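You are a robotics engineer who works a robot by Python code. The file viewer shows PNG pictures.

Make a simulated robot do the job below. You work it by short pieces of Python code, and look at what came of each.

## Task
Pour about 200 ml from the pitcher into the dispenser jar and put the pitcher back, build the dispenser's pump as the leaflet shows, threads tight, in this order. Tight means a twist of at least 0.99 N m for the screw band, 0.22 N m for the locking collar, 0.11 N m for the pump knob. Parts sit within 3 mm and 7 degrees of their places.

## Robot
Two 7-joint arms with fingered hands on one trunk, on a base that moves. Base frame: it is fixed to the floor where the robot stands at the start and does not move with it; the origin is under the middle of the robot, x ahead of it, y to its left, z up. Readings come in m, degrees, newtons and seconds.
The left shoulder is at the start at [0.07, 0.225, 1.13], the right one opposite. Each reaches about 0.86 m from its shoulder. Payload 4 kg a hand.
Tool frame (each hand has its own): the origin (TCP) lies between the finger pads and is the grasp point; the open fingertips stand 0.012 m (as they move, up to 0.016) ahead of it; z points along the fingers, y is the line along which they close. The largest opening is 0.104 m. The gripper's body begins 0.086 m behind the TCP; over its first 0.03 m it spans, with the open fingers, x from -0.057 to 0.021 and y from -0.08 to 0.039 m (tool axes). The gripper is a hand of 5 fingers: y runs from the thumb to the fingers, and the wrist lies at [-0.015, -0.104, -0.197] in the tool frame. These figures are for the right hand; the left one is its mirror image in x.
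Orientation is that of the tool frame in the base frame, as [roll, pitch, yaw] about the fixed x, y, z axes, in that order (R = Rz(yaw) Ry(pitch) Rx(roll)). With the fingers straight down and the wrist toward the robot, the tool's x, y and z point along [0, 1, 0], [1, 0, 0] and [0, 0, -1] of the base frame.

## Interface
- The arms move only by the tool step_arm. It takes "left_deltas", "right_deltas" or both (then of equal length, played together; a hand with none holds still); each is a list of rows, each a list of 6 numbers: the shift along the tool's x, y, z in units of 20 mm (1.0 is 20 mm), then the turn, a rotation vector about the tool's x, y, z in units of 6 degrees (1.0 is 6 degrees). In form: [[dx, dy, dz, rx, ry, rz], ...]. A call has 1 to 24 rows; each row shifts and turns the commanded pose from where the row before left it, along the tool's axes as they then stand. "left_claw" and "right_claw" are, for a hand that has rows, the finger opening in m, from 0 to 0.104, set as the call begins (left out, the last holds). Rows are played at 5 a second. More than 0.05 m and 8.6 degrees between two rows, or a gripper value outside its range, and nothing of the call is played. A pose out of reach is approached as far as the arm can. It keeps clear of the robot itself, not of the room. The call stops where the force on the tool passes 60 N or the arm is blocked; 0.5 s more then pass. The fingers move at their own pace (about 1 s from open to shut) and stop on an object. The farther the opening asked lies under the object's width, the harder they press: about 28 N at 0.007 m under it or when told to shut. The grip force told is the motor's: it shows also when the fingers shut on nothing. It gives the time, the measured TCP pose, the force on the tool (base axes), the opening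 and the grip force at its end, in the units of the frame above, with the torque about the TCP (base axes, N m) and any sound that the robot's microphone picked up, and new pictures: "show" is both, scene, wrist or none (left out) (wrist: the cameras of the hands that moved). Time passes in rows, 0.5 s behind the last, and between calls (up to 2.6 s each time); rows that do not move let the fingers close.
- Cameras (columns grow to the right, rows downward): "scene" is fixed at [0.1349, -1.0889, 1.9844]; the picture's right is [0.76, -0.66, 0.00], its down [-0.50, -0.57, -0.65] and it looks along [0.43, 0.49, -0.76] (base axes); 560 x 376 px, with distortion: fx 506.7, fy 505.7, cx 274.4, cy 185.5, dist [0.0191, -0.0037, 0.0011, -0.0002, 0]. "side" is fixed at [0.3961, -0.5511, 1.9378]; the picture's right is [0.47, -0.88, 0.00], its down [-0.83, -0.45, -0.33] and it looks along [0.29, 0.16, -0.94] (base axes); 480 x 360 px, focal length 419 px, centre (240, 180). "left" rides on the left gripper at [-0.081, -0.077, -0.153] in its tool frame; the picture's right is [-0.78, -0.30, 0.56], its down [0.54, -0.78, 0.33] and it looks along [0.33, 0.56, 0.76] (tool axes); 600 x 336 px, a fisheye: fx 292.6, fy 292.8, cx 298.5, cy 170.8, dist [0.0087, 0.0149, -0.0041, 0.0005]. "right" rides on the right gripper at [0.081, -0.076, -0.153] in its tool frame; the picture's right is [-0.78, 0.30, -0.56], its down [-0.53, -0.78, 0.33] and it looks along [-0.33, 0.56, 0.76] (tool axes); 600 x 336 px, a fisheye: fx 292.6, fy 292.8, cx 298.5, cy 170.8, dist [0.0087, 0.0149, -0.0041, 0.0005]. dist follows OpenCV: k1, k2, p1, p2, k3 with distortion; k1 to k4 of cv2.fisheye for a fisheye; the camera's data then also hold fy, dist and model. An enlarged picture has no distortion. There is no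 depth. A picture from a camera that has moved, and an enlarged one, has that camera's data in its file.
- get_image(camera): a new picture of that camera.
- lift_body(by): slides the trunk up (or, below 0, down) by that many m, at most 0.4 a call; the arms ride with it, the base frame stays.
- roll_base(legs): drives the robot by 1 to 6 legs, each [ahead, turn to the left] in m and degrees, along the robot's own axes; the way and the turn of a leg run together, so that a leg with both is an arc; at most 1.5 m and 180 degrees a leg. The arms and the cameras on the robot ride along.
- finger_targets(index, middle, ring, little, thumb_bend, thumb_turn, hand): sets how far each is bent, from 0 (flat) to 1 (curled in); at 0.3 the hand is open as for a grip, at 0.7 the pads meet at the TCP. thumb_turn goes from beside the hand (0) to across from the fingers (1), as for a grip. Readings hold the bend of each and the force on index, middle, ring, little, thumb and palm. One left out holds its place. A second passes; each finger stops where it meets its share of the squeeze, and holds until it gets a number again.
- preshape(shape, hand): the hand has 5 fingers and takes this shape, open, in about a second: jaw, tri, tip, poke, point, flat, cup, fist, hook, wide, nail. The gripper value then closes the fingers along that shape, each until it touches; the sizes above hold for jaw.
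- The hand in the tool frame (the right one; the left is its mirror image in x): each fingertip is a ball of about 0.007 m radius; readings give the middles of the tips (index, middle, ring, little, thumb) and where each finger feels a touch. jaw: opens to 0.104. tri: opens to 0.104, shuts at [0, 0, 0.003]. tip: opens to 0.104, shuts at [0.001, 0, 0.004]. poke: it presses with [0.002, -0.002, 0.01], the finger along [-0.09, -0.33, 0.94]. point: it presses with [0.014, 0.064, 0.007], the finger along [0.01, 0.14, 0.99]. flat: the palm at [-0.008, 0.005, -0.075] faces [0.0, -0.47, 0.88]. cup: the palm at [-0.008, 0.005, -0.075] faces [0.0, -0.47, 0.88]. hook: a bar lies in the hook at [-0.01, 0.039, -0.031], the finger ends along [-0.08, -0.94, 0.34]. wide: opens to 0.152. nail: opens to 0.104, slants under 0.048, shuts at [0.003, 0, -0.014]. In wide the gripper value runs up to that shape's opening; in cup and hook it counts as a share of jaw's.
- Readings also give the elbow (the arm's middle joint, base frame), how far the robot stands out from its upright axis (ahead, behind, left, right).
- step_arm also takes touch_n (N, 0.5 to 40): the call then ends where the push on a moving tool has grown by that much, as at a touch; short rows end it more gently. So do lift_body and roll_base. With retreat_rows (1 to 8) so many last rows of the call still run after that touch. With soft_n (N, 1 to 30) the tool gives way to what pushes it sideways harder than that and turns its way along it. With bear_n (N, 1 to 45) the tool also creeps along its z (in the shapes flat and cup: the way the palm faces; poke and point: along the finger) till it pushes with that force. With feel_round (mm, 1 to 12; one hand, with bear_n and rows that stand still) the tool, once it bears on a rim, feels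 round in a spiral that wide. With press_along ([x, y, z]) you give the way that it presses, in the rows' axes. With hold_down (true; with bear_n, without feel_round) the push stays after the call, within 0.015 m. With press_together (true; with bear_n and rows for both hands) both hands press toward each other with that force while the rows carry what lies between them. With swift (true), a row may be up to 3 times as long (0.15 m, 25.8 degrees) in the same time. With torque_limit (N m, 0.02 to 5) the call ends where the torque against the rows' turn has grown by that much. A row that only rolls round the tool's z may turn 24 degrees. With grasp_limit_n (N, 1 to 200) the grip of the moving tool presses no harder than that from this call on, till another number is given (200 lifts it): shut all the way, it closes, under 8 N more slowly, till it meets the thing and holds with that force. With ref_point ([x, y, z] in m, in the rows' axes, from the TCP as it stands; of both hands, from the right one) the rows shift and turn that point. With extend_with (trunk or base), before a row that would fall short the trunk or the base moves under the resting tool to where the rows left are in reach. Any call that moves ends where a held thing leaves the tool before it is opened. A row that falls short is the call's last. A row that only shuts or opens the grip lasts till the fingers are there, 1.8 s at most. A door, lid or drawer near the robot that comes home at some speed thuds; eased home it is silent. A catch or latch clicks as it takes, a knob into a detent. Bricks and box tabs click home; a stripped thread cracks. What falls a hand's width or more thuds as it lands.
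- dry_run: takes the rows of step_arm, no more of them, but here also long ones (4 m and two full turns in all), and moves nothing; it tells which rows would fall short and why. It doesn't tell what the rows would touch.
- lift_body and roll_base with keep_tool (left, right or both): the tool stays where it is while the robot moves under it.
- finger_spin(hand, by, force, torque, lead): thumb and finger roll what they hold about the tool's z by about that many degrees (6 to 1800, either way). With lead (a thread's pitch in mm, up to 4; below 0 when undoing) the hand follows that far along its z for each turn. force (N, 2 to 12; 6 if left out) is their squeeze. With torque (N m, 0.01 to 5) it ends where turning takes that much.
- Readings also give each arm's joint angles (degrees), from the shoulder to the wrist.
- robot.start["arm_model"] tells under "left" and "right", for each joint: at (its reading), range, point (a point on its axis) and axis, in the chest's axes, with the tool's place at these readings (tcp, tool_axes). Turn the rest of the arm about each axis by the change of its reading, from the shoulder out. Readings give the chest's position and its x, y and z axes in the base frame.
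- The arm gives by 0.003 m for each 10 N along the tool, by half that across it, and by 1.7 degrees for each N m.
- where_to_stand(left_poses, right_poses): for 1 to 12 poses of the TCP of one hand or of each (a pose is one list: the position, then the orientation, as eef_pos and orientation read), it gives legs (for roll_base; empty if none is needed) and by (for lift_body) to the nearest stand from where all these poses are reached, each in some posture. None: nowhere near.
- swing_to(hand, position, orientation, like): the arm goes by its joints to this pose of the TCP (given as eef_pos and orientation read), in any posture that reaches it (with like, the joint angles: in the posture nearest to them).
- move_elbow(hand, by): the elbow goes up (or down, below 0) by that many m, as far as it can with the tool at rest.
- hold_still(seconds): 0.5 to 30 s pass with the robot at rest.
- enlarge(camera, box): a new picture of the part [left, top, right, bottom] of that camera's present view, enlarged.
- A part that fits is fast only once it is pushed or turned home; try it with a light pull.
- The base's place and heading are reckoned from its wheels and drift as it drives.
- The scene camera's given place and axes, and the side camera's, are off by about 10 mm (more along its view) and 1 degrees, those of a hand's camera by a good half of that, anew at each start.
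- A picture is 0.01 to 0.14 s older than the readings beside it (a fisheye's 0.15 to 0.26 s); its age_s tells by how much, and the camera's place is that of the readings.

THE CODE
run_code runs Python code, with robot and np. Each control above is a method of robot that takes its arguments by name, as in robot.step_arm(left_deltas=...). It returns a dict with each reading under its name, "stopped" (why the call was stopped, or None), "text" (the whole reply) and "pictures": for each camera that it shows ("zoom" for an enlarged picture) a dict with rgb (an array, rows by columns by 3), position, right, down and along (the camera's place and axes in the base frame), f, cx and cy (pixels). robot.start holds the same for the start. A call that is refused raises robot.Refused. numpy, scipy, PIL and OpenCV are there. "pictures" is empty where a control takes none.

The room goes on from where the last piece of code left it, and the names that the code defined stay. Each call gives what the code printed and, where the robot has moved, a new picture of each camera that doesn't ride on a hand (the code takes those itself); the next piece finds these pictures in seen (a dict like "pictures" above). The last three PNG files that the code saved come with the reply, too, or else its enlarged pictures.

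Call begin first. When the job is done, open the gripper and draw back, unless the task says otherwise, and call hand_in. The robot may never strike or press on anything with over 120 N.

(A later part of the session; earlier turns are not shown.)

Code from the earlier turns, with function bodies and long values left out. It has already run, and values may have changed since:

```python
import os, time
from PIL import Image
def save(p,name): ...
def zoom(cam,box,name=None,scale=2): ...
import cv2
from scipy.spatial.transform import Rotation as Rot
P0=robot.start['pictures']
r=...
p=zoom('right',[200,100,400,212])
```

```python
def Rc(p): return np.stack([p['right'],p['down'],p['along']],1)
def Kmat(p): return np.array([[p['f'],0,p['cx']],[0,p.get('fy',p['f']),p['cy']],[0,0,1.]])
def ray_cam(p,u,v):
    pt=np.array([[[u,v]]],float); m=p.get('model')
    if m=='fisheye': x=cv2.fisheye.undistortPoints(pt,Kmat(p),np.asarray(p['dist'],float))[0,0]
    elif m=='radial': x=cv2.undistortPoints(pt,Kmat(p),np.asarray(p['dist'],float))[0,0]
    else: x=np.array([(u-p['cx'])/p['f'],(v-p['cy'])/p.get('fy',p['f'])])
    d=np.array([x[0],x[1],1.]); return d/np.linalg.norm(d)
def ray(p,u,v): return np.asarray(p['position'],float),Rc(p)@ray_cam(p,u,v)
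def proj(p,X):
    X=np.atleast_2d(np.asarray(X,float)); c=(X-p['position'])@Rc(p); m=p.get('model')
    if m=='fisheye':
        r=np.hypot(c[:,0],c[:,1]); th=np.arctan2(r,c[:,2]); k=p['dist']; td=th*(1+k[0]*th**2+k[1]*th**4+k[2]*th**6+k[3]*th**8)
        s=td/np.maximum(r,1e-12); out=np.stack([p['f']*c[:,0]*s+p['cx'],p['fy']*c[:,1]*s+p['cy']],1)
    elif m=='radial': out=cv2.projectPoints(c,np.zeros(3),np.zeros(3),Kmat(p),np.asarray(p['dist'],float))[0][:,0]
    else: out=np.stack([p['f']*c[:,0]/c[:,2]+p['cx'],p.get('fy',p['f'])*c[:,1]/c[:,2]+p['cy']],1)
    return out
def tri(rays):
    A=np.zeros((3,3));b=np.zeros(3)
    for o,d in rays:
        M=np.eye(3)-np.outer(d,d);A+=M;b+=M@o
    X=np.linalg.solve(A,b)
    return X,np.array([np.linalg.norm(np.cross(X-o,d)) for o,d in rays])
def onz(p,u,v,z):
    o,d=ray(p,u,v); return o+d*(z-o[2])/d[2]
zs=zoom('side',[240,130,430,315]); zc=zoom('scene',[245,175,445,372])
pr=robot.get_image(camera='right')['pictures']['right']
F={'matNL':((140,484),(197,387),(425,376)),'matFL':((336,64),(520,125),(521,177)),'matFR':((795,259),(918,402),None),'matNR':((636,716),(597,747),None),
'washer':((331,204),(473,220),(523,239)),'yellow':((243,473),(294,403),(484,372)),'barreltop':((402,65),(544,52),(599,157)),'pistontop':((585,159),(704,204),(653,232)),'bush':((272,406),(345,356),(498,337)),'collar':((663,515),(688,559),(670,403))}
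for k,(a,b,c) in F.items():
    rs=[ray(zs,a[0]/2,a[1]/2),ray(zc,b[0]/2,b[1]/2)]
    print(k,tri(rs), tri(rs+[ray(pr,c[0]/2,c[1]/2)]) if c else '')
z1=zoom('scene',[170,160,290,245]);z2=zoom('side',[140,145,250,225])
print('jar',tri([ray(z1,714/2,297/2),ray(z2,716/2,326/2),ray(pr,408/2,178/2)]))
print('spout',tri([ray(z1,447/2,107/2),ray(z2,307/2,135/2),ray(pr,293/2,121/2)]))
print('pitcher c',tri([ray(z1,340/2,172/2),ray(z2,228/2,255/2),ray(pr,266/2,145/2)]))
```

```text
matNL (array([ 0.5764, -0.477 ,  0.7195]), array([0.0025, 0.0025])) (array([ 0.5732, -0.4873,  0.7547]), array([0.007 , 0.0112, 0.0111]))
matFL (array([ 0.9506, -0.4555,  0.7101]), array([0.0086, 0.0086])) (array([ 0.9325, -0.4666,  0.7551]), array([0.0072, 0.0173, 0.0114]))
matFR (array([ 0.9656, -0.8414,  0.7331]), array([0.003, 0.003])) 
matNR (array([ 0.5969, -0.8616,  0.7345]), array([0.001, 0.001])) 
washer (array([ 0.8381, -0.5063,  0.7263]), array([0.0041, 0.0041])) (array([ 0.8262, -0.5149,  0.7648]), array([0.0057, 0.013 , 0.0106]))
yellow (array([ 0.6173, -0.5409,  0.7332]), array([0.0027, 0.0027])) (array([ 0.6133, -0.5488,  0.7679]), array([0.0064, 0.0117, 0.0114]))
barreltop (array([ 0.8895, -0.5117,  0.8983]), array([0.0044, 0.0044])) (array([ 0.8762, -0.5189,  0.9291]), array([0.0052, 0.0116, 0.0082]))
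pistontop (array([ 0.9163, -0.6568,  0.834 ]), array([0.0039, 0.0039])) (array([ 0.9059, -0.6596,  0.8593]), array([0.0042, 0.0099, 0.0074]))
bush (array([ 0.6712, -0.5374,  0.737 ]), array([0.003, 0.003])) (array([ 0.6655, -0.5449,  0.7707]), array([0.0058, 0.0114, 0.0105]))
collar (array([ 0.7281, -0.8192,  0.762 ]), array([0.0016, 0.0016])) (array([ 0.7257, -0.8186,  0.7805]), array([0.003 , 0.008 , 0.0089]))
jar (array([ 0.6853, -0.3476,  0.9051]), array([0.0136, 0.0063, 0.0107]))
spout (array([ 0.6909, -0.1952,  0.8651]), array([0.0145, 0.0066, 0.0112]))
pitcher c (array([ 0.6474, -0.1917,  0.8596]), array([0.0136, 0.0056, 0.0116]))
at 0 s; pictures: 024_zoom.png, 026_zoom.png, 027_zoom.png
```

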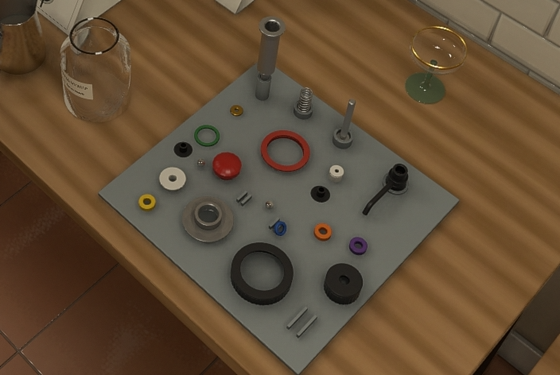

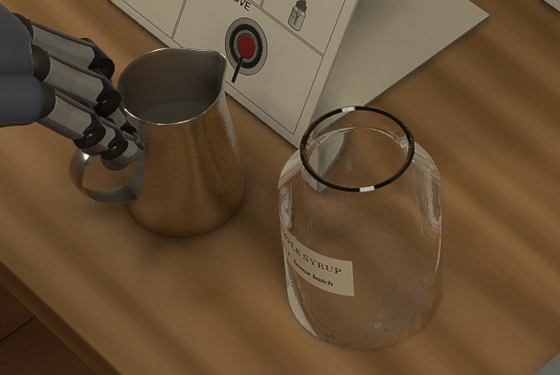

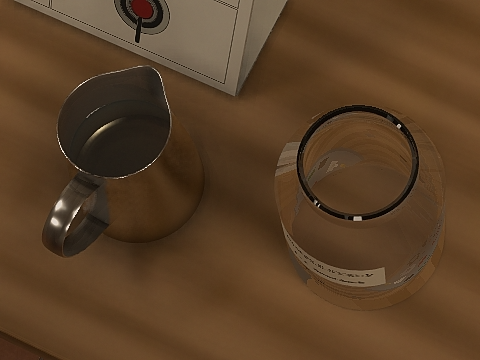

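```python
for uv in [(8,154),(150,222),(300,295),(420,350)]: print('edge',onz(P0['side'],*uv,0.755))
print('leaflet',onz(P0['side'],194,166,0.755),onz(P0['side'],72,117,0.755),onz(P0['side'],274,122,0.755), 'glass',onz(P0['side'],381,137,0.755))
S={}
def upd(r):
    for k,v in r.items():
        if k not in('pictures',): S[k]=v
    return r
upd(robot.start)
def Rof(o): return Rot.from_euler('xyz',o,degrees=True).as_matrix()
def eul(R): return Rot.from_matrix(R).as_euler('xyz',degrees=True)
def pose(h): return np.array(S[h+'_eef_pos'],float),Rof(S[h+'_orientation'])
def Rz(a): return Rot.from_euler('z',a,degrees=True).as_matrix()
def Ry(a): return Rot.from_euler('y',a,degrees=True).as_matrix()
def Rx(a): return Rot.from_euler('x',a,degrees=True).as_matrix()
RD=np.array([[0,1,0],[1,0,0],[0,0,-1.]]).T
def Rdown(yaw=0): return Rz(yaw)@RD
def mkrows(p0,R0,p1,R1,step=0.025,ang=6,n=None):
    rv=Rot.from_matrix(R0.T@R1).as_rotvec(); 
    if n is None: n=int(max(1,np.ceil(np.linalg.norm(p1-p0)/step),np.ceil(np.degrees(np.linalg.norm(rv))/ang)))
    rows=[];R=R0.copy();dR=Rot.from_rotvec(rv/n).as_matrix()
    for i in range(n):
        rows.append(list(map(float,np.r_[R.T@(p1-p0)/n/0.02,np.degrees(rv)/n/6]))); R=R@dR
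    return rows
AM=robot.start['arm_model']
def fk(h,q):
    m=AM[h];R=np.eye(3);t=np.zeros(3);pts=[]
    for i in range(7):
        a=np.array(m['axis'][i]);a/=np.linalg.norm(a);c=np.array(m['point'][i]);pts.append(R@c+t)
        Ri=Rot.from_rotvec(a*np.radians(q[i]-m['at'][i])).as_matrix()
        t=R@(c-Ri@c)+t;R=R@Ri
    return R@np.array(m['tcp'])+t,R@np.array(m['tool_axes']).T,np.array(pts)
print(fk('right',S['right_joint angles'])[:2])
rp=[[0.88,-0.52,0.92,180,0,90],[0.88,-0.52,1.0,180,0,90],[0.9,-0.66,0.84,180,0,90],[0.9,-0.78,0.79,180,0,90],[0.61,-0.55,0.76,180,0,90],[0.73,-0.82,0.76,180,0,90],[0.685,-0.348,0.92,180,0,90],[0.685,-0.348,1.1,180,0,90],[0.85,-0.68,0.76,180,0,90]]
print(robot.where_to_stand(right_poses=rp))
```

```text
edge [0.497  0.3072 0.755 ]
edge [ 0.5222 -0.1884  0.755 ]
edge [ 0.5432 -0.6578  0.755 ]
edge [ 0.5662 -0.9947  0.755 ]
leaflet [ 0.7319 -0.2129  0.755 ] [0.6928 0.2094 0.755 ] [ 0.9785 -0.3593  0.755 ] glass [ 1.0892 -0.6745  0.755 ]
(array([ 0.3749, -0.4812,  0.1218]), array([[-0.001 ,  1.    , -0.0002],
       [ 1.    ,  0.001 , -0.    ],
       [-0.    , -0.0002, -1.    ]]))
{'stopped': None, 'text': 'legs: [[0.0, -56.3], [0.5408, 0.0], [0.0, 56.3]]\nby: 0.0', 'legs': [[0.0, -56.3], [0.5408, 0.0], [0.0, 56.3]], 'by': 0.0, 'pictures': {}}
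at 0 s; pictures: scene, side
```

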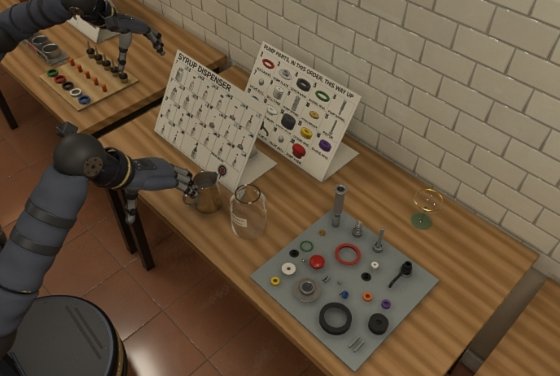

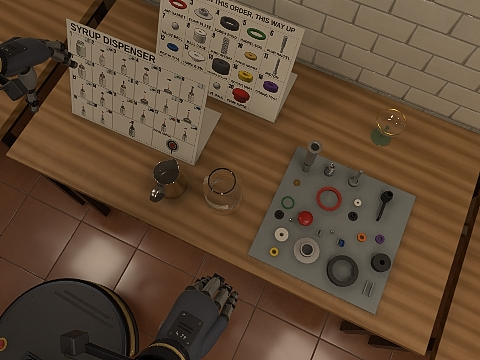

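```python
def st(h=None):
    for hh in ([h] if h else ['left','right']):
        print(hh,'pos',np.array(S[hh+'_eef_pos']),'ori',S[hh+'_orientation'],'F',S[hh+'_wrist_force'],'M',S[hh+'_moment'],'w',S[hh+'_gripper_width'],'gf',S[hh+'_grasp_force'],'ff',S[hh+'_finger forces'],'q',S[hh+'_joint angles'],'t',S['clock'],'stop',S['stopped'])
def step(h,rows,claw=None,**kw):
    a={h+'_deltas':rows}
    if claw is not None: a[h+'_claw']=float(claw)
    r=upd(robot.step_arm(**a,**kw))
    if r['stopped']: print('STOPPED:',r['stopped'])
    return r
def go(h,p=None,R=None,step_=0.025,ang=6,claw=None,n=None,**kw):
    p0,R0=pose(h); p=p0 if p is None else np.array(p,float); R=R0 if R is None else R
    rows=mkrows(p0,R0,p,R,step_,ang,n)
    for i in range(0,len(rows),24):
        r=step(h,rows[i:i+24],claw if i==0 else None,**kw)
        if r['stopped']: break
    return r
r=go('left',[0.44,0.2,1.2],Rdown(0)); print(r['text'])
r=go('right',[0.44,-0.27,1.2],Rdown(0)); st()
```

```text
clock: 2.9
left_eef_pos: [0.439, 0.2011, 1.2002]
left_orientation: [179.9, 0.1, 90.1]
left_wrist_force: [0.0, 0.0, 0.4]
left_moment: [0.02, 0.0, 0.0]
left_gripper_width: 0.1038
left_grasp_force: 0.1
left_shape: jaw
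left_bend: [0.3, 0.3, 0.3, 0.3, 0.3, 0.97]
left_finger forces: [0.1, 0.0, 0.0, 0.0, 0.0, 0.1]
left_fingertips: [[-0.006, 0.0583, 0.0035], [0.011, 0.059, 0.004], [0.0279, 0.061, 0.0], [0.043, 0.0573, -0.0197], [0.0018, -0.0589, 0.002]]
left_joint angles: [120.7, 52.2, -72.1, 115.4, 92.0, -103.3, 62.8]
left_elbow: [0.2559, 0.4721, 1.2464]
right_eef_pos: [0.3758, -0.4818, 1.2511]
right_orientation: [-180.0, -0.1, 89.9]
right_wrist_force: [0.0, -0.5, 0.6]
right_moment: [0.03, -0.02, -0.03]
right_gripper_width: 0.1037
right_grasp_force: 0.1
right_shape: jaw
right_bend: [0.3, 0.3, 0.3, 0.3, 0.3, 0.97]
right_finger forces: [0.0, 0.1, 0.0, 0.0, 0.0, 0.0]
right_fingertips: [[0.0055, 0.0581, 0.0026], [-0.0113, 0.0592, 0.0036], [-0.0278, 0.0592, 0.0008], [-0.0432, 0.0568, -0.0188], [0.0004, -0.0585, 0.0016]]
right_joint angles: [25.5, 111.3, 15.6, 94.3, 111.1, -91.5, 9.7]
right_elbow: [0.0359, -0.5312, 1.253]
left joints allow a turn about the tool's z of: [140.0, -120.0]
trunk travel left (down, up): [-0.625, 0.315]
robot x, y, heading: [-0.0001, 0.0002, 0.1]
stands out: [0.515, 0.27, 0.547, 0.598]
chest position: [0.0005, 0.0002, 1.1291]
chest axes: [[1.0, 0.0, 0.0001], [0.0, 1.0, -0.0003], [-0.0001, 0.0003, 1.0]]
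left pos [0.4396 0.1997 1.2006] ori [180.0, 0.0, 90.1] F [-0.2, 0.9, 0.5] M [0.02, -0.02, -0.01] w 0.1038 gf 0.0 ff [0.0, 0.0, 0.0, 0.1, 0.0, 0.0] q [120.7, 52.1, -72.1, 115.3, 92.0, -103.4, 62.8] t 5.5 stop None
right pos [ 0.4377 -0.2703  1.1999] ori [-180.0, -0.1, 89.9] F [0.0, 1.0, -0.9] M [0.03, 0.0, 0.02] w 0.1037 gf 0.0 ff [0.0, 0.0, 0.0, 0.0, 0.1, 0.1] q [1.6, 132.7, 29.1, 114.4, 117.2, -65.0, 41.8] t 5.5 stop None
at 6 s; pictures: scene, side
```

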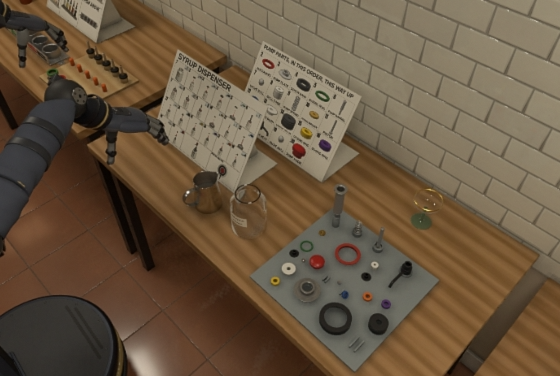

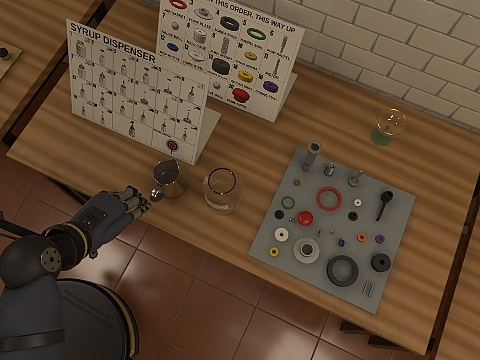

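```python
REF={'scene':zoom('scene',[170,160,290,245]),'side':zoom('side',[140,145,250,225])}
a=np.degrees(np.arctan2(-0.47,0.22));d=np.hypot(0.47,0.22)
r=upd(robot.roll_base(legs=[[0,float(a)],[float(d),0],[0,float(-a)]])); print(r['text'])
save(seen['side'],'a.png')
```

```text
clock: 14.4
left_eef_pos: [0.6612, -0.2783, 1.201]
left_orientation: [-179.9, 0.0, 89.8]
left_wrist_force: [-0.4, -0.4, 0.2]
left_moment: [0.04, 0.04, 0.01]
left_gripper_width: 0.1038
left_grasp_force: 0.1
left_shape: jaw
left_bend: [0.3, 0.3, 0.3, 0.3, 0.3, 0.97]
left_finger forces: [0.1, 0.1, 0.1, 0.1, 0.0, 0.1]
left_fingertips: [[-0.006, 0.0583, 0.0035], [0.011, 0.059, 0.004], [0.0279, 0.061, 0.0], [0.043, 0.0573, -0.0197], [0.0018, -0.0589, 0.002]]
left_joint angles: [120.6, 52.2, -72.0, 115.3, 92.0, -103.4, 62.8]
left_elbow: [0.4774, -0.0017, 1.2469]
right_eef_pos: [0.6582, -0.748, 1.1991]
right_orientation: [-179.9, 0.0, 89.7]
right_wrist_force: [0.7, -0.8, -1.1]
right_moment: [0.0, 0.02, -0.01]
right_gripper_width: 0.1037
right_grasp_force: 0.0
right_shape: jaw
right_bend: [0.3, 0.3, 0.3, 0.3, 0.3, 0.97]
right_finger forces: [0.1, 0.0, 0.0, 0.0, 0.0, 0.1]
right_fingertips: [[0.0055, 0.0581, 0.0026], [-0.0113, 0.0592, 0.0036], [-0.0278, 0.0592, 0.0008], [-0.0432, 0.0568, -0.0188], [0.0004, -0.0585, 0.0016]]
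right_joint angles: [1.4, 132.8, 29.2, 114.3, 117.2, -64.9, 41.8]
right_elbow: [0.3025, -0.9367, 1.3631]
trunk travel left (down, up): [-0.625, 0.315]
robot x, y, heading: [0.2182, -0.4732, -0.2]
stands out: [0.515, 0.27, 0.546, 0.542]
chest position: [0.2213, -0.4766, 1.1309]
chest axes: [[1.0, -0.0044, -0.0001], [0.0044, 1.0, 0.0004], [0.0001, -0.0004, 1.0]]
at 14 s; pictures: scene, side, a.png
```

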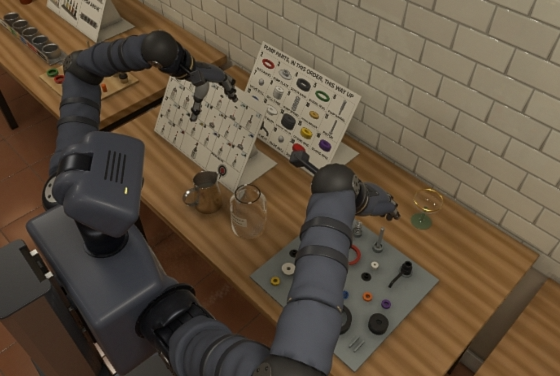

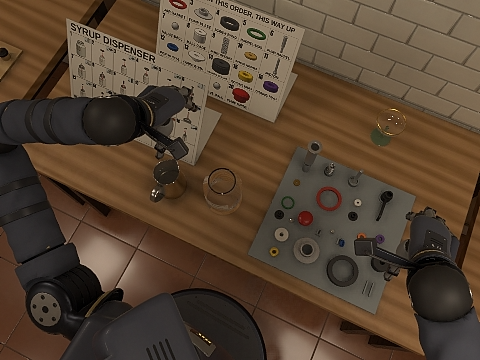

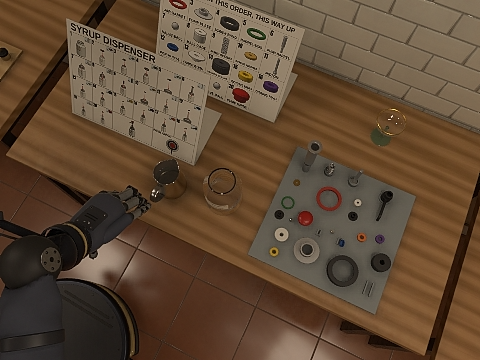

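```python
def cam_now(cam):
    return robot.get_image(camera=cam)['pictures'][cam]
def view(cam,X,half,base=None,minpx=0):
    b=base if base is not None else cam_now(cam)
    uv=proj(b,X)[0]; d=np.linalg.norm(np.asarray(X)-b['position']); hp=max(half/d*b['f'],minpx)
    H,W=b['rgb'].shape[:2]
    box=[int(max(0,uv[0]-hp)),int(max(0,uv[1]-hp)),int(min(W,uv[0]+hp+1)),int(min(H,uv[1]+hp+1))]
    if box[2]-box[0]<10 or box[3]-box[1]<10: return None
    p=robot.enlarge(camera=cam,box=box)['pictures']['zoom']; p['cam']=cam
    if cam in('left','right'): p['tool']=pose(cam)
    return p
def mosaic(ims,name,cols=3,size=480):
    rows=(len(ims)+cols-1)//cols; M=Image.new('RGB',(cols*size,rows*size))
    for i,a in enumerate(ims):
        if a is None: continue
        a=a['rgb'] if isinstance(a,dict) else a
        im=Image.fromarray(np.ascontiguousarray(a)); s=size/max(im.size); im=im.resize((int(im.width*s),int(im.height*s)),Image.LANCZOS); M.paste(im,((i%cols)*size,(i//cols)*size))
    M.save(name)
px={'washer':(331,204),'green':(296,283),'yellow':(243,473),'orange':(583,418),'purple':(654,424),'gasket':(457,266),'cage':(568,282),'bush':(272,406),'knob':(365,344)}
G={k:onz(zs,u/2,v/2,0.765) for k,(u,v) in px.items()}
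print(G)
go('right',[0.66,-0.74,1.02],Rdown(0))
t=time.time();b=cam_now('right'); V={k:view('right',X,0.05 if k=='gasket' else 0.035,b) for k,X in G.items()}; print(time.time()-t)
mosaic(list(V.values()),'a.png',3,400); save(b,'b.png')
```

```text
{'washer': array([ 0.8279, -0.5094,  0.765 ]), 'green': array([ 0.7593, -0.5135,  0.765 ]), 'yellow': array([ 0.6138, -0.5424,  0.765 ]), 'orange': array([ 0.7664, -0.742 ,  0.765 ]), 'purple': array([ 0.7867, -0.7891,  0.765 ]), 'gasket': array([ 0.8283, -0.614 ,  0.765 ]), 'cage': array([ 0.8561, -0.6921,  0.765 ]), 'bush': array([ 0.6674, -0.5391,  0.765 ]), 'knob': array([ 0.7413, -0.5789,  0.765 ])}
17.384024381637573
at 17 s; pictures: scene, side, a.png, b.png
```

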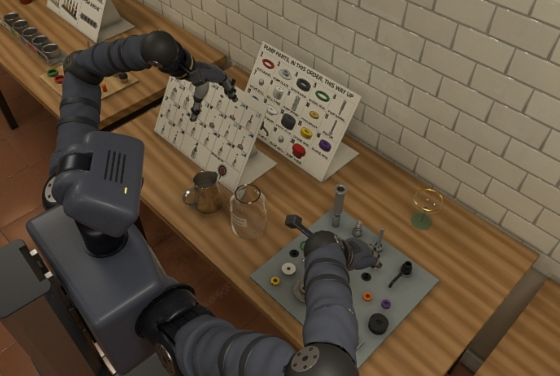

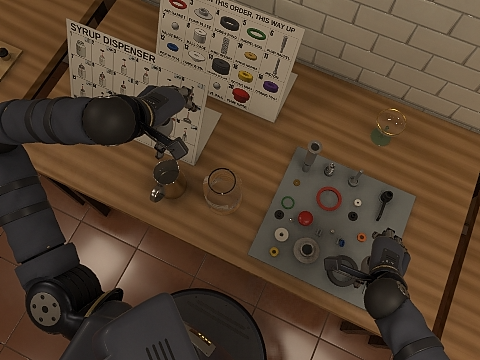

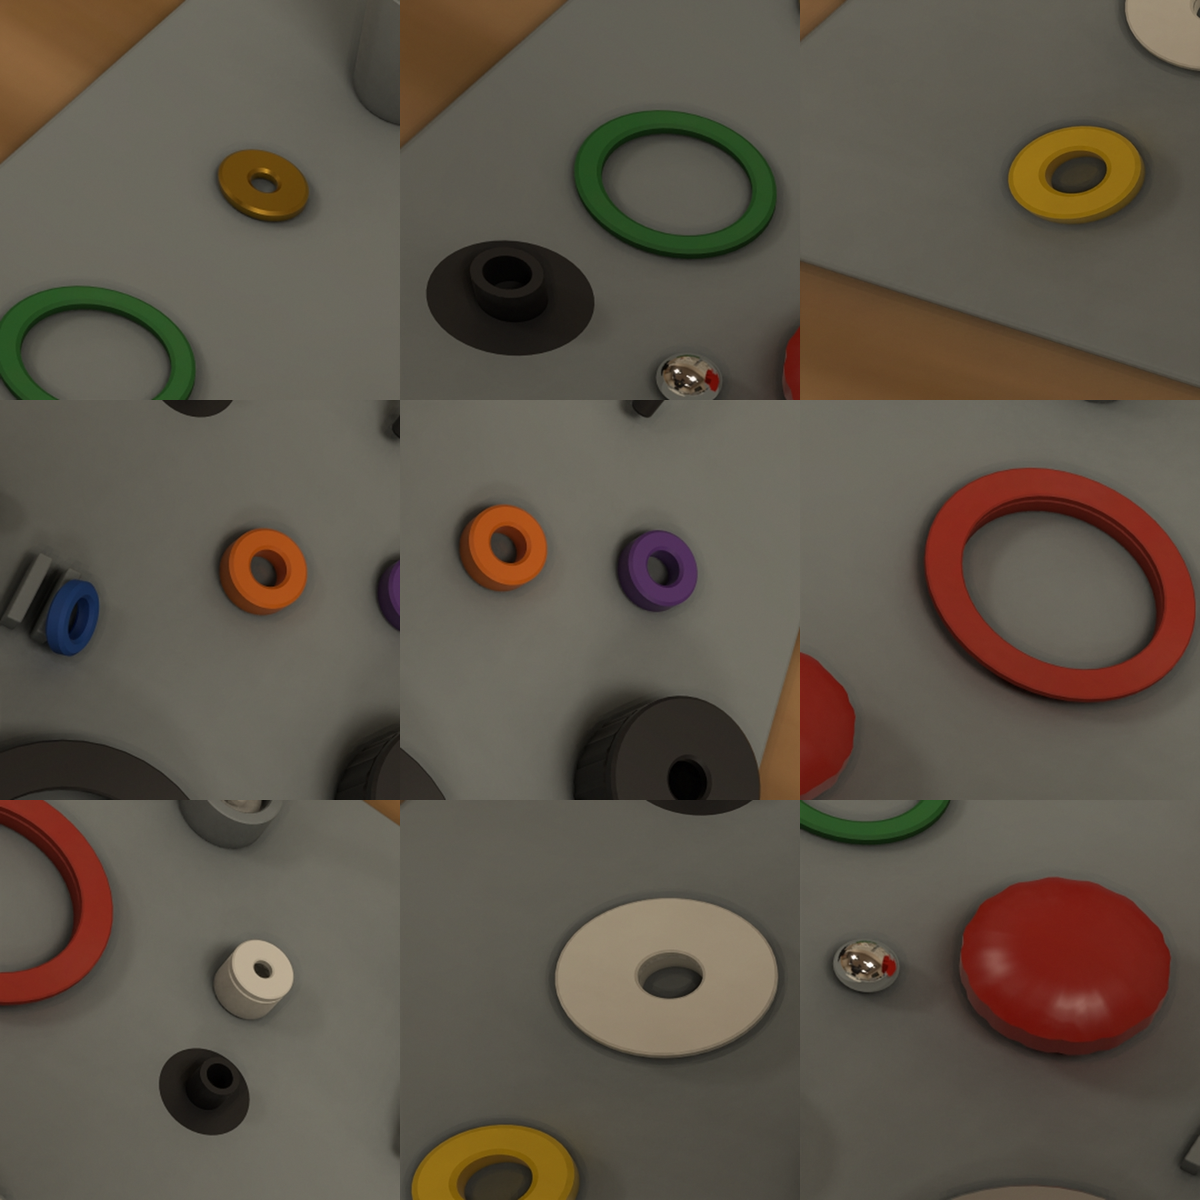

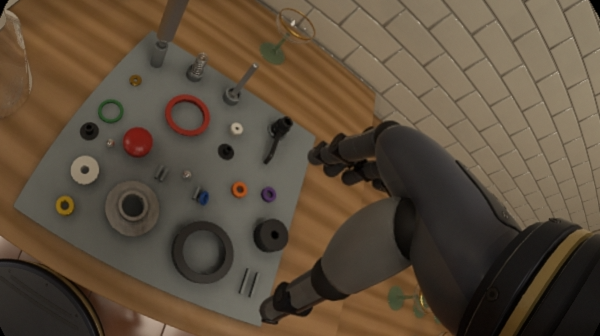

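```python
def seg(rgb,k):
    f=cv2.GaussianBlur(rgb.astype(np.float32),(0,0),1.0); R,Gc,B=f[...,0],f[...,1],f[...,2]; s=R+Gc+B+1e-3
    r,g,b=R/s,Gc/s,B/s
    if k=='washer': return (b<0.19)&(g>0.3)
    if k=='yellow': return (b<0.19)&(g>0.35)
    if k=='orange': return (r>0.46)
    if k in('gasket','knob'): return (r>0.47)&(g<0.27)
    if k=='green': return g>0.42
    if k=='purple': return (g<0.285)&(b>0.33)
    if k=='blue': return (b>0.42)
def virt(d):
    d=d/np.linalg.norm(d); a=np.cross([0,1,0],d); a/=np.linalg.norm(a); return np.stack([a,np.cross(d,a),d],1)
def polyc(xy):
    h=cv2.convexHull((xy*1000).astype(np.float32),returnPoints=False)[:,0]; q=xy[h]; x,y=q[:,0],q[:,1]; x1,y1=np.roll(x,-1),np.roll(y,-1); c=x*y1-x1*y; A=c.sum()/2
    return np.array([((x+x1)*c).sum(),((y+y1)*c).sum()])/(6*A),abs(A)
def blob(p,k,X):
    m=seg(p['rgb'],k).astype(np.uint8); cs,_=cv2.findContours(m,cv2.RETR_EXTERNAL,cv2.CHAIN_APPROX_NONE)
    H,W=m.shape; uv=proj(p,X)[0]; best=None
    for c in cs:
        c=c[:,0].astype(float)
        if len(c)<60 or c.min()<2 or c[:,0].max()>W-3 or c[:,1].max()>H-3: continue
        A=cv2.contourArea(c.astype(np.float32)); Ah=cv2.contourArea(cv2.convexHull(c.astype(np.float32)))
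        if A<0.96*Ah: continue
        dd=np.linalg.norm(c.mean(0)-uv)
        if best is None or dd<best[0]: best=(dd,c)
    if best is None: return None
    c=best[1]+0.5*0
    D=np.c_[(c[:,0]-p['cx'])/p['f'],(c[:,1]-p['cy'])/p['f'],np.ones(len(c))]
    Vv=virt(D.mean(0)); E=D@Vv; cc,A=polyc(E[:,:2]/E[:,2:])
    return dict(V=Vv,c=cc,A=A,cont=c)
FEAT=['washer','green','yellow','orange','purple','gasket']
OBS=[];POSES=[]
def collect(cam,feats=FEAT):
    b=cam_now(cam); POSES.append(dict(cam=cam,pos=np.array(b['position']),R=Rc(b),tool=pose(cam) if cam in('left','right') else None,q=S.get(cam+'_joint angles'))); got=[]
    for k in feats:
        uv=proj(b,G[k])[0];H,W=b['rgb'].shape[:2]
        if not(12<uv[0]<W-12 and 12<uv[1]<H-12): continue
        p=view(cam,G[k],0.06 if k=='gasket' else 0.04,b)
        if p is None: continue
        o=blob(p,k,G[k])
        if o: o.update(k=k,i=len(POSES)-1); OBS.append(o); got.append(k)
    print(cam,len(POSES)-1,got)
for k in G: G[k]=G[k]+np.array([0.0,-0.006,0])
collect('right')
for p_,R_ in [([0.72,-0.68,0.98],Rdown(35)),([0.78,-0.62,1.04],Rdown(65)),([0.66,-0.7,1.0],Rdown(20)@Rx(-25)),([0.66,-0.8,0.95],Rdown(-25)),([0.7,-0.78,0.92],Rdown(10)@Ry(20))]:
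    go('right',p_,R_); st('right'); collect('right')
```

```text
right 0 ['washer', 'green', 'yellow', 'orange', 'purple', 'gasket']
right pos [ 0.7202 -0.6797  0.9812] ori [-179.9, 0.0, 124.9] F [-0.4, 0.6, 0.2] M [0.01, 0.01, 0.01] w 0.1036 gf 0.0 ff [0.0, 0.1, 0.0, 0.0, 0.0, 0.0] q [-35.2, 131.6, 30.0, 118.8, 101.3, -28.9, 20.8] t 18.4 stop None
right 1 ['washer', 'green', 'yellow', 'orange', 'gasket']
right pos [ 0.7809 -0.6202  1.0394] ori [-179.9, -0.1, 155.3] F [-0.5, 0.5, 0.5] M [-0.04, 0.01, -0.02] w 0.1036 gf 0.1 ff [0.0, 0.0, 0.0, 0.1, 0.0, 0.1] q [-55.9, 137.9, 59.1, 92.0, 133.0, -50.4, -31.5] t 20.0 stop None
right 2 ['washer', 'green', 'yellow', 'gasket']
right pos [ 0.6703 -0.6941  1.0038] ori [156.6, 0.5, 113.2] F [-0.8, -0.1, -0.3] M [0.0, 0.0, -0.01] w 0.1036 gf 0.0 ff [0.1, 0.0, 0.0, 0.0, 0.1, 0.1] q [-28.4, 100.0, 28.5, 143.8, 43.8, -39.8, 62.4] t 22.2 stop None
right 3 ['washer', 'green', 'yellow', 'orange', 'gasket']
right pos [ 0.6601 -0.7986  0.9497] ori [-180.0, -0.1, 64.8] F [0.7, 0.7, -0.1] M [-0.01, -0.01, 0.0] w 0.1036 gf 0.1 ff [0.1, 0.1, 0.0, 0.0, 0.0, 0.0] q [-31.9, 112.8, 28.7, 135.9, 61.2, -70.9, 93.4] t 24.4 stop None
right 4 ['washer', 'orange', 'purple', 'gasket']
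right pos [ 0.7   -0.782  0.921] ori [-179.9, -19.7, 99.8] F [0.6, 0.1, -0.1] M [-0.04, 0.03, 0.0] w 0.1036 gf 0.1 ff [0.1, 0.1, 0.0, 0.0, 0.1, 0.0] q [-36.6, 101.7, 25.3, 117.1, 95.1, -34.0, 27.9] t 26.3 stop None
right 5 ['washer', 'green', 'yellow', 'orange', 'purple', 'gasket']
at 26 s; pictures: scene, side, 089_zoom.png, 090_zoom.png, 091_zoom.png
```

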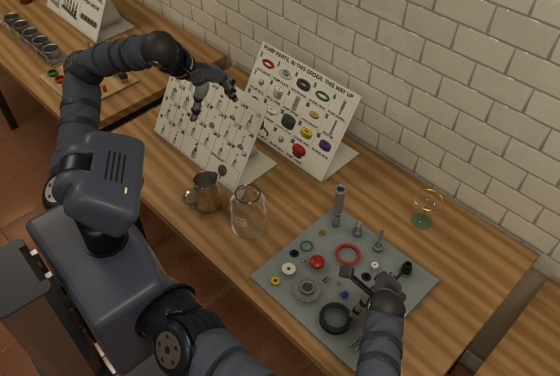

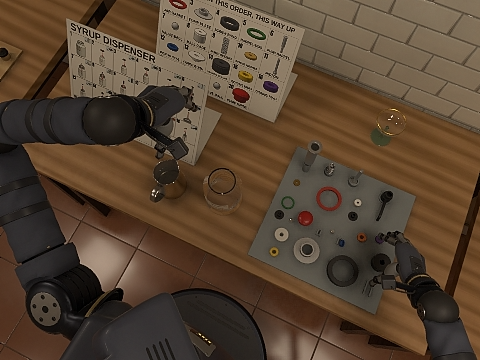

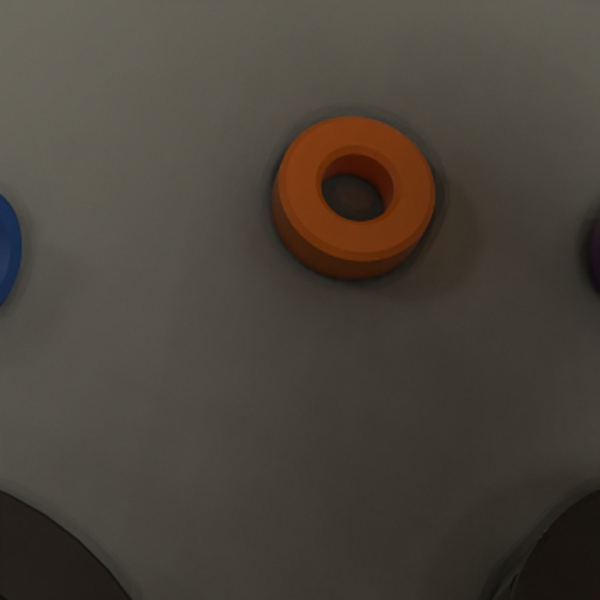

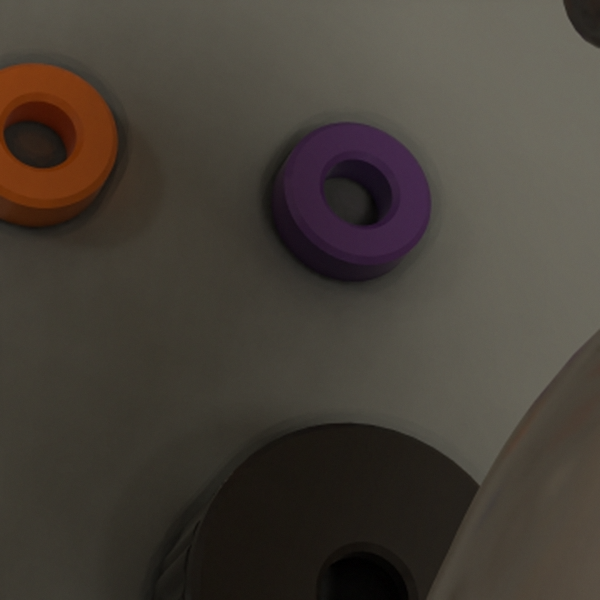

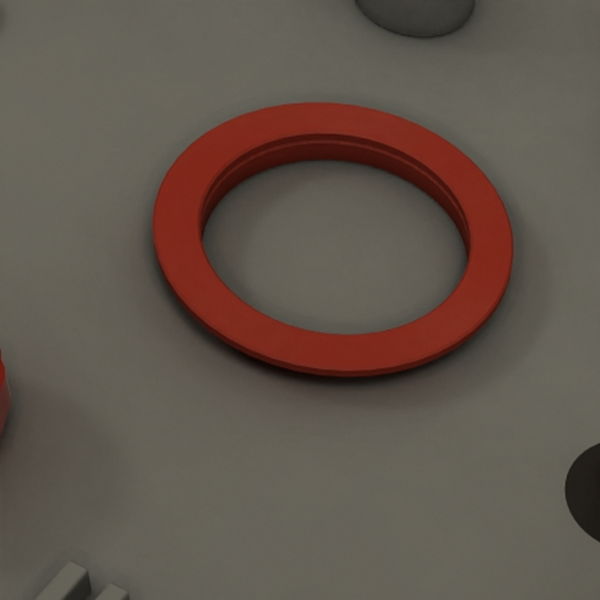

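```python
def nopic(): Image.new('RGB',(8,8)).save('n.png')
collect('scene');collect('side')
go('right',[0.66,-0.9,1.08],Rdown(0))
for p_,R_ in [([0.70,-0.42,1.1],Rdown(-10)),([0.74,-0.47,1.05],Rdown(-45)),([0.72,-0.52,1.04],Rdown(-20)@Ry(-20)),([0.68,-0.42,1.04],Rdown(-40)@Ry(-15)@Rx(-25)),([0.66,-0.44,1.03],Rdown(10)@Ry(-10))]:
    go('left',p_,R_); st('left'); collect('left')
nopic()
```

```text
scene 6 ['washer', 'green', 'yellow', 'gasket']
side 7 ['washer', 'green', 'yellow', 'orange', 'gasket']
left pos [ 0.6989 -0.4201  1.1004] ori [-179.9, -0.2, 79.9] F [0.0, 0.0, -0.4] M [-0.04, -0.02, 0.01] w 0.1038 gf 0.0 ff [0.0, 0.0, 0.1, 0.0, 0.0, 0.1] q [109.8, 33.5, -79.8, 115.4, 78.7, -91.1, 72.1] t 30.7 stop None
left 8 ['washer', 'green', 'yellow', 'orange', 'purple', 'gasket']
left pos [ 0.7411 -0.4677  1.0498] ori [179.6, 0.0, 45.3] F [0.1, -0.5, 0.3] M [0.0, -0.01, -0.02] w 0.1038 gf 0.0 ff [0.0, 0.0, 0.0, 0.0, 0.1, 0.1] q [98.5, 31.5, -79.2, 104.5, 82.0, -70.4, 31.6] t 32.3 stop None
left 9 ['washer', 'green', 'yellow', 'orange', 'purple', 'gasket']
left pos [ 0.7192 -0.5218  1.039 ] ori [-180.0, 20.0, 69.8] F [0.1, -0.3, 0.1] M [0.02, 0.02, -0.01] w 0.1038 gf 0.1 ff [0.1, 0.0, 0.0, 0.0, 0.0, 0.0] q [94.5, 29.1, -78.8, 109.9, 72.7, -68.5, 71.5] t 34.0 stop None
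left 10 ['washer', 'green', 'yellow', 'orange', 'purple', 'gasket']
left pos [ 0.6788 -0.4183  1.0404] ori [155.1, 15.1, 50.0] F [-0.1, 0.1, 0.7] M [0.0, -0.03, -0.01] w 0.1038 gf 0.1 ff [0.1, 0.0, 0.0, 0.0, 0.0, 0.1] q [84.3, 59.9, -75.6, 134.4, 59.4, -44.2, 56.8] t 35.5 stop None
left 11 ['washer', 'green', 'yellow', 'orange', 'purple', 'gasket']
left pos [ 0.6611 -0.4417  1.0309] ori [-179.8, 9.8, 100.0] F [-0.6, 0.0, 0.0] M [0.0, 0.01, 0.01] w 0.1038 gf 0.0 ff [0.1, 0.1, 0.0, 0.0, 0.0, 0.0] q [97.3, 29.7, -78.1, 128.0, 66.4, -101.0, 107.0] t 37.8 stop None
left 12 ['washer', 'green', 'yellow', 'orange', 'purple', 'gasket']
at 38 s; pictures: scene, side, n.png
```

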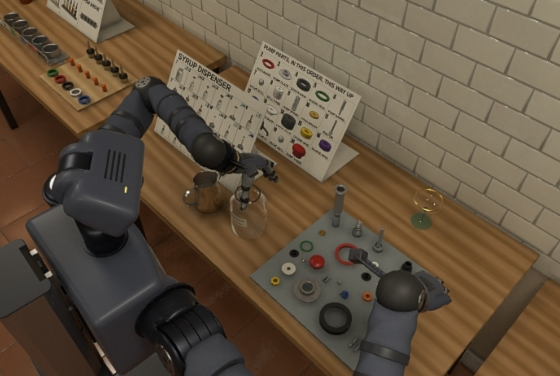

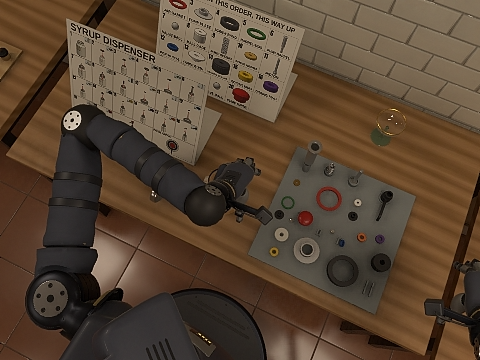

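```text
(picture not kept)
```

```python
from scipy.optimize import least_squares
TH=np.linspace(0,2*np.pi,48,endpoint=False); UC=np.c_[np.cos(TH),np.sin(TH),0*TH]
DIM={'washer':(0.0095,0.002),'green':(0.019,0.002),'yellow':(0.012,0.007),'orange':(0.012,0.007),'purple':(0.012,0.007),'gasket':(0.035,0.002)}
CAMS=['right','left','scene','side']
def corr(pos,R,d): return pos+R@d[:3],R@Rot.from_rotvec(d[3:]).as_matrix()
def ba(pn=0.0004,an=0.0015):
    nf=len(FEAT);npo=len(POSES)
    def unpack(x): return x[:24].reshape(4,6),x[24:24+4*nf].reshape(nf,4),x[24+4*nf:].reshape(npo,6)
    def res(x,det=False):
        C,Fp,N=unpack(x);out=[];cp=[]
        for i,P in enumerate(POSES):
            pos,R=corr(P['pos'],P['R'],C[CAMS.index(P['cam'])])
            if P['tool'] is not None:
                dR=Rot.from_rotvec(N[i,3:]).as_matrix();t=P['tool'][0]; pos=t+dR@(pos-t)+N[i,:3];R=dR@R
            cp.append((pos,R))
        for o in OBS:
            pos,R=cp[o['i']];f=Fp[FEAT.index(o['k'])];h=DIM[o['k']][1]
            pts=np.r_[UC*f[3]+[0,0,h/2],UC*f[3]-[0,0,h/2]]+f[:3];E=(pts-pos)@R@o['V'];c,A=polyc(E[:,:2]/E[:,2:]);d=np.linalg.norm(f[:3]-pos)
            out.append(np.r_[(c-o['c'])*d/0.00015,(np.sqrt(A/np.pi)-np.sqrt(o['A']/np.pi))*d/0.0004])
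        if det: return np.array(out)
        return np.r_[np.ravel(out),(C/np.array([.01,.01,.01,.02,.02,.02])).ravel(),(N/np.array([pn]*3+[an]*3)).ravel()]
    x0=np.r_[np.zeros(24),np.ravel([np.r_[G[k],DIM[k][0]] for k in FEAT]),np.zeros(6*npo)]
    s=least_squares(res,x0,x_scale=0.001,diff_step=None,loss='soft_l1',f_scale=2,max_nfev=40)
    C,Fp,N=unpack(s.x);cov=np.sqrt(np.diag(np.linalg.inv(s.jac.T@s.jac)))
    print('cost',s.cost,len(OBS));print('cams mm/deg\n',C*[1e3,1e3,1e3,57.3,57.3,57.3]);print('sd\n',cov[:24].reshape(4,6)*[1e3,1e3,1e3,57.3,57.3,57.3])
    for k,f in zip(FEAT,Fp): print(k,f)
    print('pose noise\n',np.round(N*[1e3,1e3,1e3,57.3,57.3,57.3],2))
    rr=res(s.x,True);print('rms',rr.std(0),'max',np.abs(rr).max(0))
    return C,Fp,N
C_,Fp_,N_=ba()
for P in POSES:
    if P['tool'] is not None: print(P['cam'],P['tool'][1].T@(P['pos']-P['tool'][0]),eul(P['tool'][1].T@P['R']))
nopic()
```

```text
cost 80.59401925984122 69
cams mm/deg
 [[ -2.8221  -1.4004 -11.1774   0.1722   0.4472   0.3292]
 [ -4.6807  -3.9237   4.5784  -0.5365  -0.3583   0.8176]
 [  3.3704  -0.1884  -3.492    1.1748   0.3227   0.3085]
 [  8.5561   5.3351  -9.319    0.6196   0.0902  -0.2078]]
sd
 [[1.0286 1.0042 0.9848 0.1392 0.1267 0.1413]
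 [1.0405 1.0528 1.0858 0.1429 0.113  0.1394]
 [5.3501 4.9897 4.386  0.1951 0.2138 0.1672]
 [5.2881 5.166  3.6356 0.2393 0.2572 0.1568]]
washer [ 0.8309 -0.5175  0.792   0.0098]
green [ 0.7639 -0.5214  0.7921  0.0191]
yellow [ 0.6185 -0.5502  0.795   0.012 ]
orange [ 0.7704 -0.7464  0.7938  0.0121]
purple [ 0.7907 -0.7929  0.7936  0.0119]
gasket [ 0.8294 -0.6197  0.7971  0.0362]
pose noise
 [[-0.09 -0.59 -0.43 -0.06  0.05 -0.32]
 [ 0.65  0.05 -0.56 -0.14 -0.02  0.16]
 [-0.15  0.    0.25  0.05  0.06 -0.48]
 [-0.58 -0.04  0.6   0.02 -0.02  0.04]
 [ 0.7   0.58  0.65  0.07 -0.16  0.9 ]
 [-0.4  -0.07 -0.76 -0.06  0.03  0.01]
 [ 0.    0.    0.    0.   -0.   -0.  ]
 [ 0.   -0.    0.    0.   -0.   -0.  ]
 [ 0.88 -0.79 -0.07 -0.08 -0.22 -0.07]
 [-0.07  0.64 -0.32  0.01  0.03 -0.04]
 [-0.32  0.28  0.35  0.03  0.02 -0.19]
 [ 0.26 -0.33  0.4   0.02  0.02  0.11]
 [-0.51  0.2  -0.17 -0.01  0.09  0.17]]
rms [0.4445 0.481  0.1181] max [1.2717 1.7323 0.3197]
right [ 0.0809 -0.0761 -0.1544] [ 23.4287  33.7469 159.0126]
right [ 0.0809 -0.0772 -0.1535] [ 23.5622  33.8363 159.1137]
right [ 0.0814 -0.0766 -0.1524] [ 23.4846  33.7847 159.1186]
right [ 0.0817 -0.0756 -0.153 ] [ 23.6382  33.7754 159.0537]
right [ 0.0808 -0.0776 -0.1543] [ 23.5481  33.9894 159.0605]
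right [ 0.0813 -0.0766 -0.153 ] [ 23.5447  33.7441 158.9543]
left [-0.0811 -0.0775 -0.1516] [  23.4504  -33.8267 -159.1761]
left [-0.083  -0.0752 -0.1521] [  23.5271  -33.8349 -158.988 ]
left [-0.0808 -0.0761 -0.1527] [  23.5461  -33.6084 -159.172 ]
left [-0.0817 -0.0767 -0.1518] [  23.6858  -33.7706 -159.3254]
left [-0.0818 -0.0756 -0.1523] [  23.5836  -33.8223 -159.0312]
at 38 s; pictures: n.png
```

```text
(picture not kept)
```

```python
for k,f in zip(FEAT,Fp_): G[k]=f[:3].copy()
def hold(s=0.5): return upd(robot.hold_still(seconds=s))
go('left',[0.62,-0.25,1.15],Rdown(-10))
go('right',[0.66,-0.76,1.02],Rdown(0))
for i in range(4):
    b=cam_now('right'); out=[]
    for k in ['yellow','orange']:
        p=view('right',G[k],0.04,b);o=blob(p,k,G[k]);d=o['V']@np.r_[o['c'],1];out.append(d/np.linalg.norm(d)*400)
    print(S['clock'],S['right_eef_pos'],S['right_orientation'],b['position'],eul(Rc(b)),b['age_s'],out)
    hold(0.5 if i<2 else 2)
nopic()
```

```text
42.2 [0.6598, -0.7598, 1.0202] [-180.0, 0.0, 90.3] [ 0.5833 -0.6783  1.1728] [-156.5135  -33.8822  -68.9971] 0.242 [array([-295.7018,   28.4131,  267.8678]), array([-96.9192,  15.5579, 387.7688])]
42.7 [0.6595, -0.76, 1.02] [179.9, -0.1, 90.3] [ 0.583  -0.6787  1.1727] [-156.4551  -33.7969  -69.0179] 0.254 [array([-293.7412,   30.4615,  269.7928]), array([-94.3288,  17.2572, 388.3352])]
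43.2 [0.6594, -0.7602, 1.02] [179.9, -0.1, 90.3] [ 0.5822 -0.679   1.1723] [-156.5323  -33.7661  -68.8486] 0.233 [array([-293.6707,   30.4141,  269.875 ]), array([-94.1119,  17.2092, 388.39  ])]
45.2 [0.6594, -0.7603, 1.02] [179.9, -0.1, 90.3] [ 0.5822 -0.6791  1.1724] [-156.5295  -33.7727  -68.8508] 0.239 [array([-293.6785,   30.4709,  269.8601]), array([-94.1504,  17.2803, 388.3775])]
at 47 s; pictures: scene, side, n.png
```

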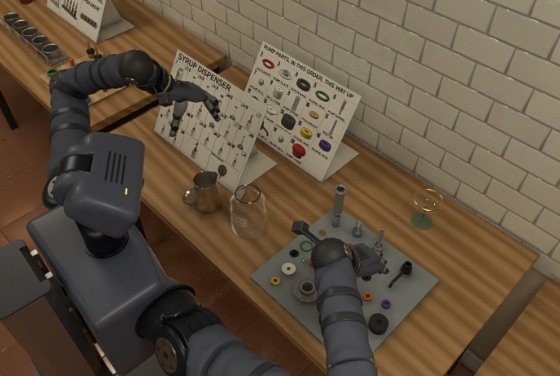

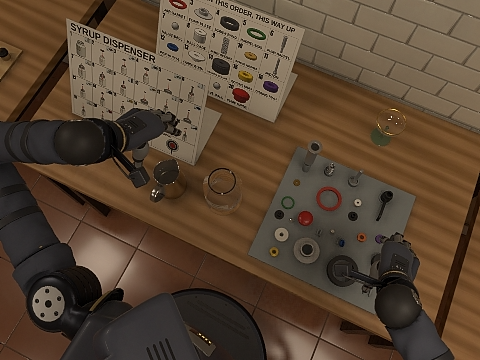

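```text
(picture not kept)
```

```python
NOM={}
for c in['right','left']:
    Ps=[P for P in POSES if P['cam']==c]
    NOM[c]=(np.mean([P['tool'][1].T@(P['pos']-P['tool'][0]) for P in Ps],0),Rot.from_matrix([P['tool'][1].T@P['R'] for P in Ps]).mean().as_matrix())
OLD=(OBS,POSES);OBS=[];POSES=[]
for p_,R_ in [([0.66,-0.76,1.02],Rdown(0)),([0.72,-0.70,0.99],Rdown(35)),([0.78,-0.64,1.05],Rdown(65)),([0.71,-0.72,1.02],Rdown(20)@Rx(-25)),([0.70,-0.72,1.0],Rdown(10)@Rx(25)),([0.68,-0.8,0.96],Rdown(-25)),([0.7,-0.78,0.94],Rdown(10)@Ry(20)),([0.72,-0.74,0.96],Rdown(15)@Ry(-15)),([0.73,-0.68,0.9],Rdown(10))]:
    go('right',p_,R_); hold(1); collect('right')
go('right',[0.70,-0.74,1.05],Rdown(0));go('right',[0.66,-0.92,1.08],Rdown(0));hold(1)
collect('scene');collect('side')
nopic()
```

```text
right 0 ['washer', 'green', 'yellow', 'orange', 'purple', 'gasket']
right 1 ['washer', 'green', 'yellow', 'orange', 'gasket']
right 2 ['washer', 'green', 'yellow', 'gasket']
right 3 ['washer', 'green', 'yellow', 'orange', 'purple', 'gasket']
right 4 ['washer', 'green', 'yellow', 'orange', 'purple', 'gasket']
right 5 ['orange', 'purple', 'gasket']
right 6 ['washer', 'green', 'yellow', 'orange', 'purple', 'gasket']
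right 7 ['washer', 'green', 'orange', 'purple', 'gasket']
right 8 ['washer', 'green', 'yellow', 'orange', 'gasket']
scene 9 ['washer', 'orange']
side 10 ['washer', 'green', 'yellow', 'orange', 'purple', 'gasket']
at 76 s; pictures: scene, side, n.png
```

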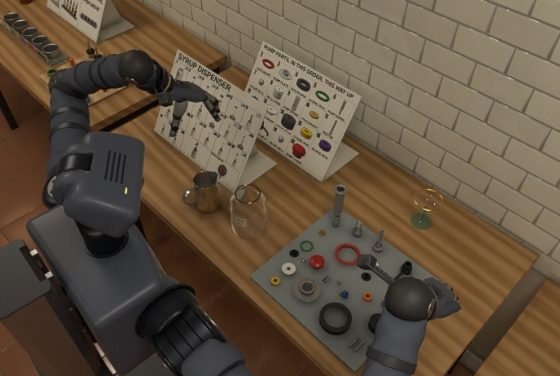

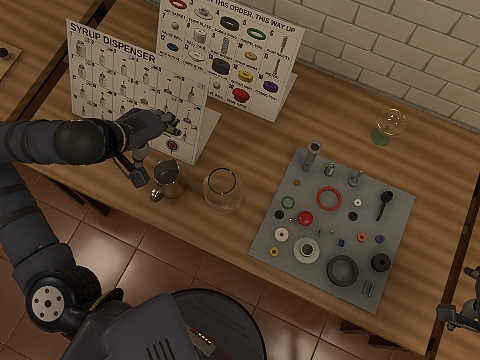

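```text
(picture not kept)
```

```python
for p_,R_ in [([0.70,-0.42,1.1],Rdown(-10)),([0.74,-0.47,1.06],Rdown(-55)),([0.72,-0.52,1.04],Rdown(-20)@Ry(-25)),([0.68,-0.44,1.06],Rdown(-40)@Ry(-15)@Rx(-25)),([0.68,-0.47,1.05],Rdown(-30)@Ry(10)@Rx(20)),([0.66,-0.46,1.05],Rdown(10)@Ry(-10))]:
    go('left',p_,R_); hold(1); collect('left')
for c in['right','left']:
    Ps=[P for P in POSES+OLD[1] if P['cam']==c]
    NOM[c]=(np.mean([P['tool'][1].T@(P['pos']-P['tool'][0]) for P in Ps],0),Rot.from_matrix([P['tool'][1].T@P['R'] for P in Ps]).mean().as_matrix())
def fuse(cam,pos,R,tool):
    t,Rn=NOM[cam]
    Rt=Rot.from_matrix([tool[1],R@Rn.T]).mean().as_matrix()
    pt=0.5*(tool[0]+pos-Rt@t)
    return pt,Rt
for P in POSES:
    if P['tool'] is not None and 'raw' not in P:
        P['raw']=(P['pos'],P['R'],P['tool']); pt,Rt=fuse(P['cam'],*P['raw']); P['tool']=(pt,Rt); P['pos']=pt+Rt@NOM[P['cam']][0]; P['R']=Rt@NOM[P['cam']][1]
C_,Fp_,N_=ba(0.0004,0.0012)
nopic()
```

```text
left 11 ['washer', 'green', 'yellow', 'orange', 'purple', 'gasket']
left 12 ['washer', 'green', 'yellow', 'orange', 'purple', 'gasket']
left 13 ['washer', 'green', 'orange', 'purple', 'gasket']
left 14 ['washer', 'green', 'yellow', 'orange', 'purple', 'gasket']
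left 15 ['washer', 'green', 'yellow', 'gasket']
left 16 ['washer', 'green', 'yellow', 'orange', 'purple', 'gasket']
cost 20.919359505064364 87
cams mm/deg
 [[-4.7129 -0.5815 -7.2127  0.3441  0.4161 -0.1173]
 [-2.7272 -0.0742  8.0004 -0.3797 -0.3924  0.401 ]
 [ 0.491  -3.1163  2.4995  0.954   0.3915  0.0185]
 [ 8.7546  4.4575 -1.9647  0.4845  0.0751 -0.5012]]
sd
 [[0.6726 0.6403 0.5497 0.0945 0.0863 0.0825]
 [0.7298 0.7439 0.6757 0.1    0.0812 0.0828]
 [9.346  9.4702 3.6462 0.3443 0.3387 0.2692]
 [4.7709 4.6634 2.456  0.2163 0.2326 0.1   ]]
washer [ 0.8302 -0.517   0.7894  0.0098]
green [ 0.7636 -0.5211  0.7895  0.019 ]
yellow [ 0.619  -0.5505  0.7923  0.0119]
orange [ 0.7711 -0.7451  0.7918  0.0121]
purple [ 0.7915 -0.7913  0.7919  0.0119]
gasket [ 0.8292 -0.6187  0.7948  0.036 ]
pose noise
 [[-0.34 -0.05  0.    0.    0.04  0.  ]
 [ 0.   -0.07  0.11 -0.01 -0.    0.02]
 [-0.31  0.13  0.19  0.03  0.05 -0.01]
 [ 0.31 -0.09 -0.01 -0.03 -0.02 -0.03]
 [ 0.04 -0.69  0.19 -0.04 -0.02 -0.02]
 [ 0.36  0.17  0.02  0.   -0.03  0.02]
 [ 0.04  0.53 -0.11 -0.    0.02  0.03]
 [-0.26  0.15  0.03  0.02  0.01  0.01]
 [ 0.18 -0.36 -0.2   0.   -0.02 -0.03]
 [-0.   -0.    0.    0.   -0.    0.  ]
 [-0.    0.    0.    0.   -0.    0.  ]
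 [ 0.14 -0.72 -0.13 -0.07 -0.02 -0.04]
 [ 0.09 -0.35 -0.52  0.03 -0.    0.01]
 [ 0.14 -0.06 -0.06 -0.   -0.01  0.03]
 [-0.39  0.74 -0.02  0.02  0.05  0.  ]
 [-0.14  0.26  0.19  0.04  0.   -0.02]
 [ 0.1   0.33  0.23  0.02 -0.03  0.01]]
rms [0.2073 0.2658 0.1065] max [0.5449 0.9741 0.3698]
at 95 s; pictures: scene, side, n.png
```

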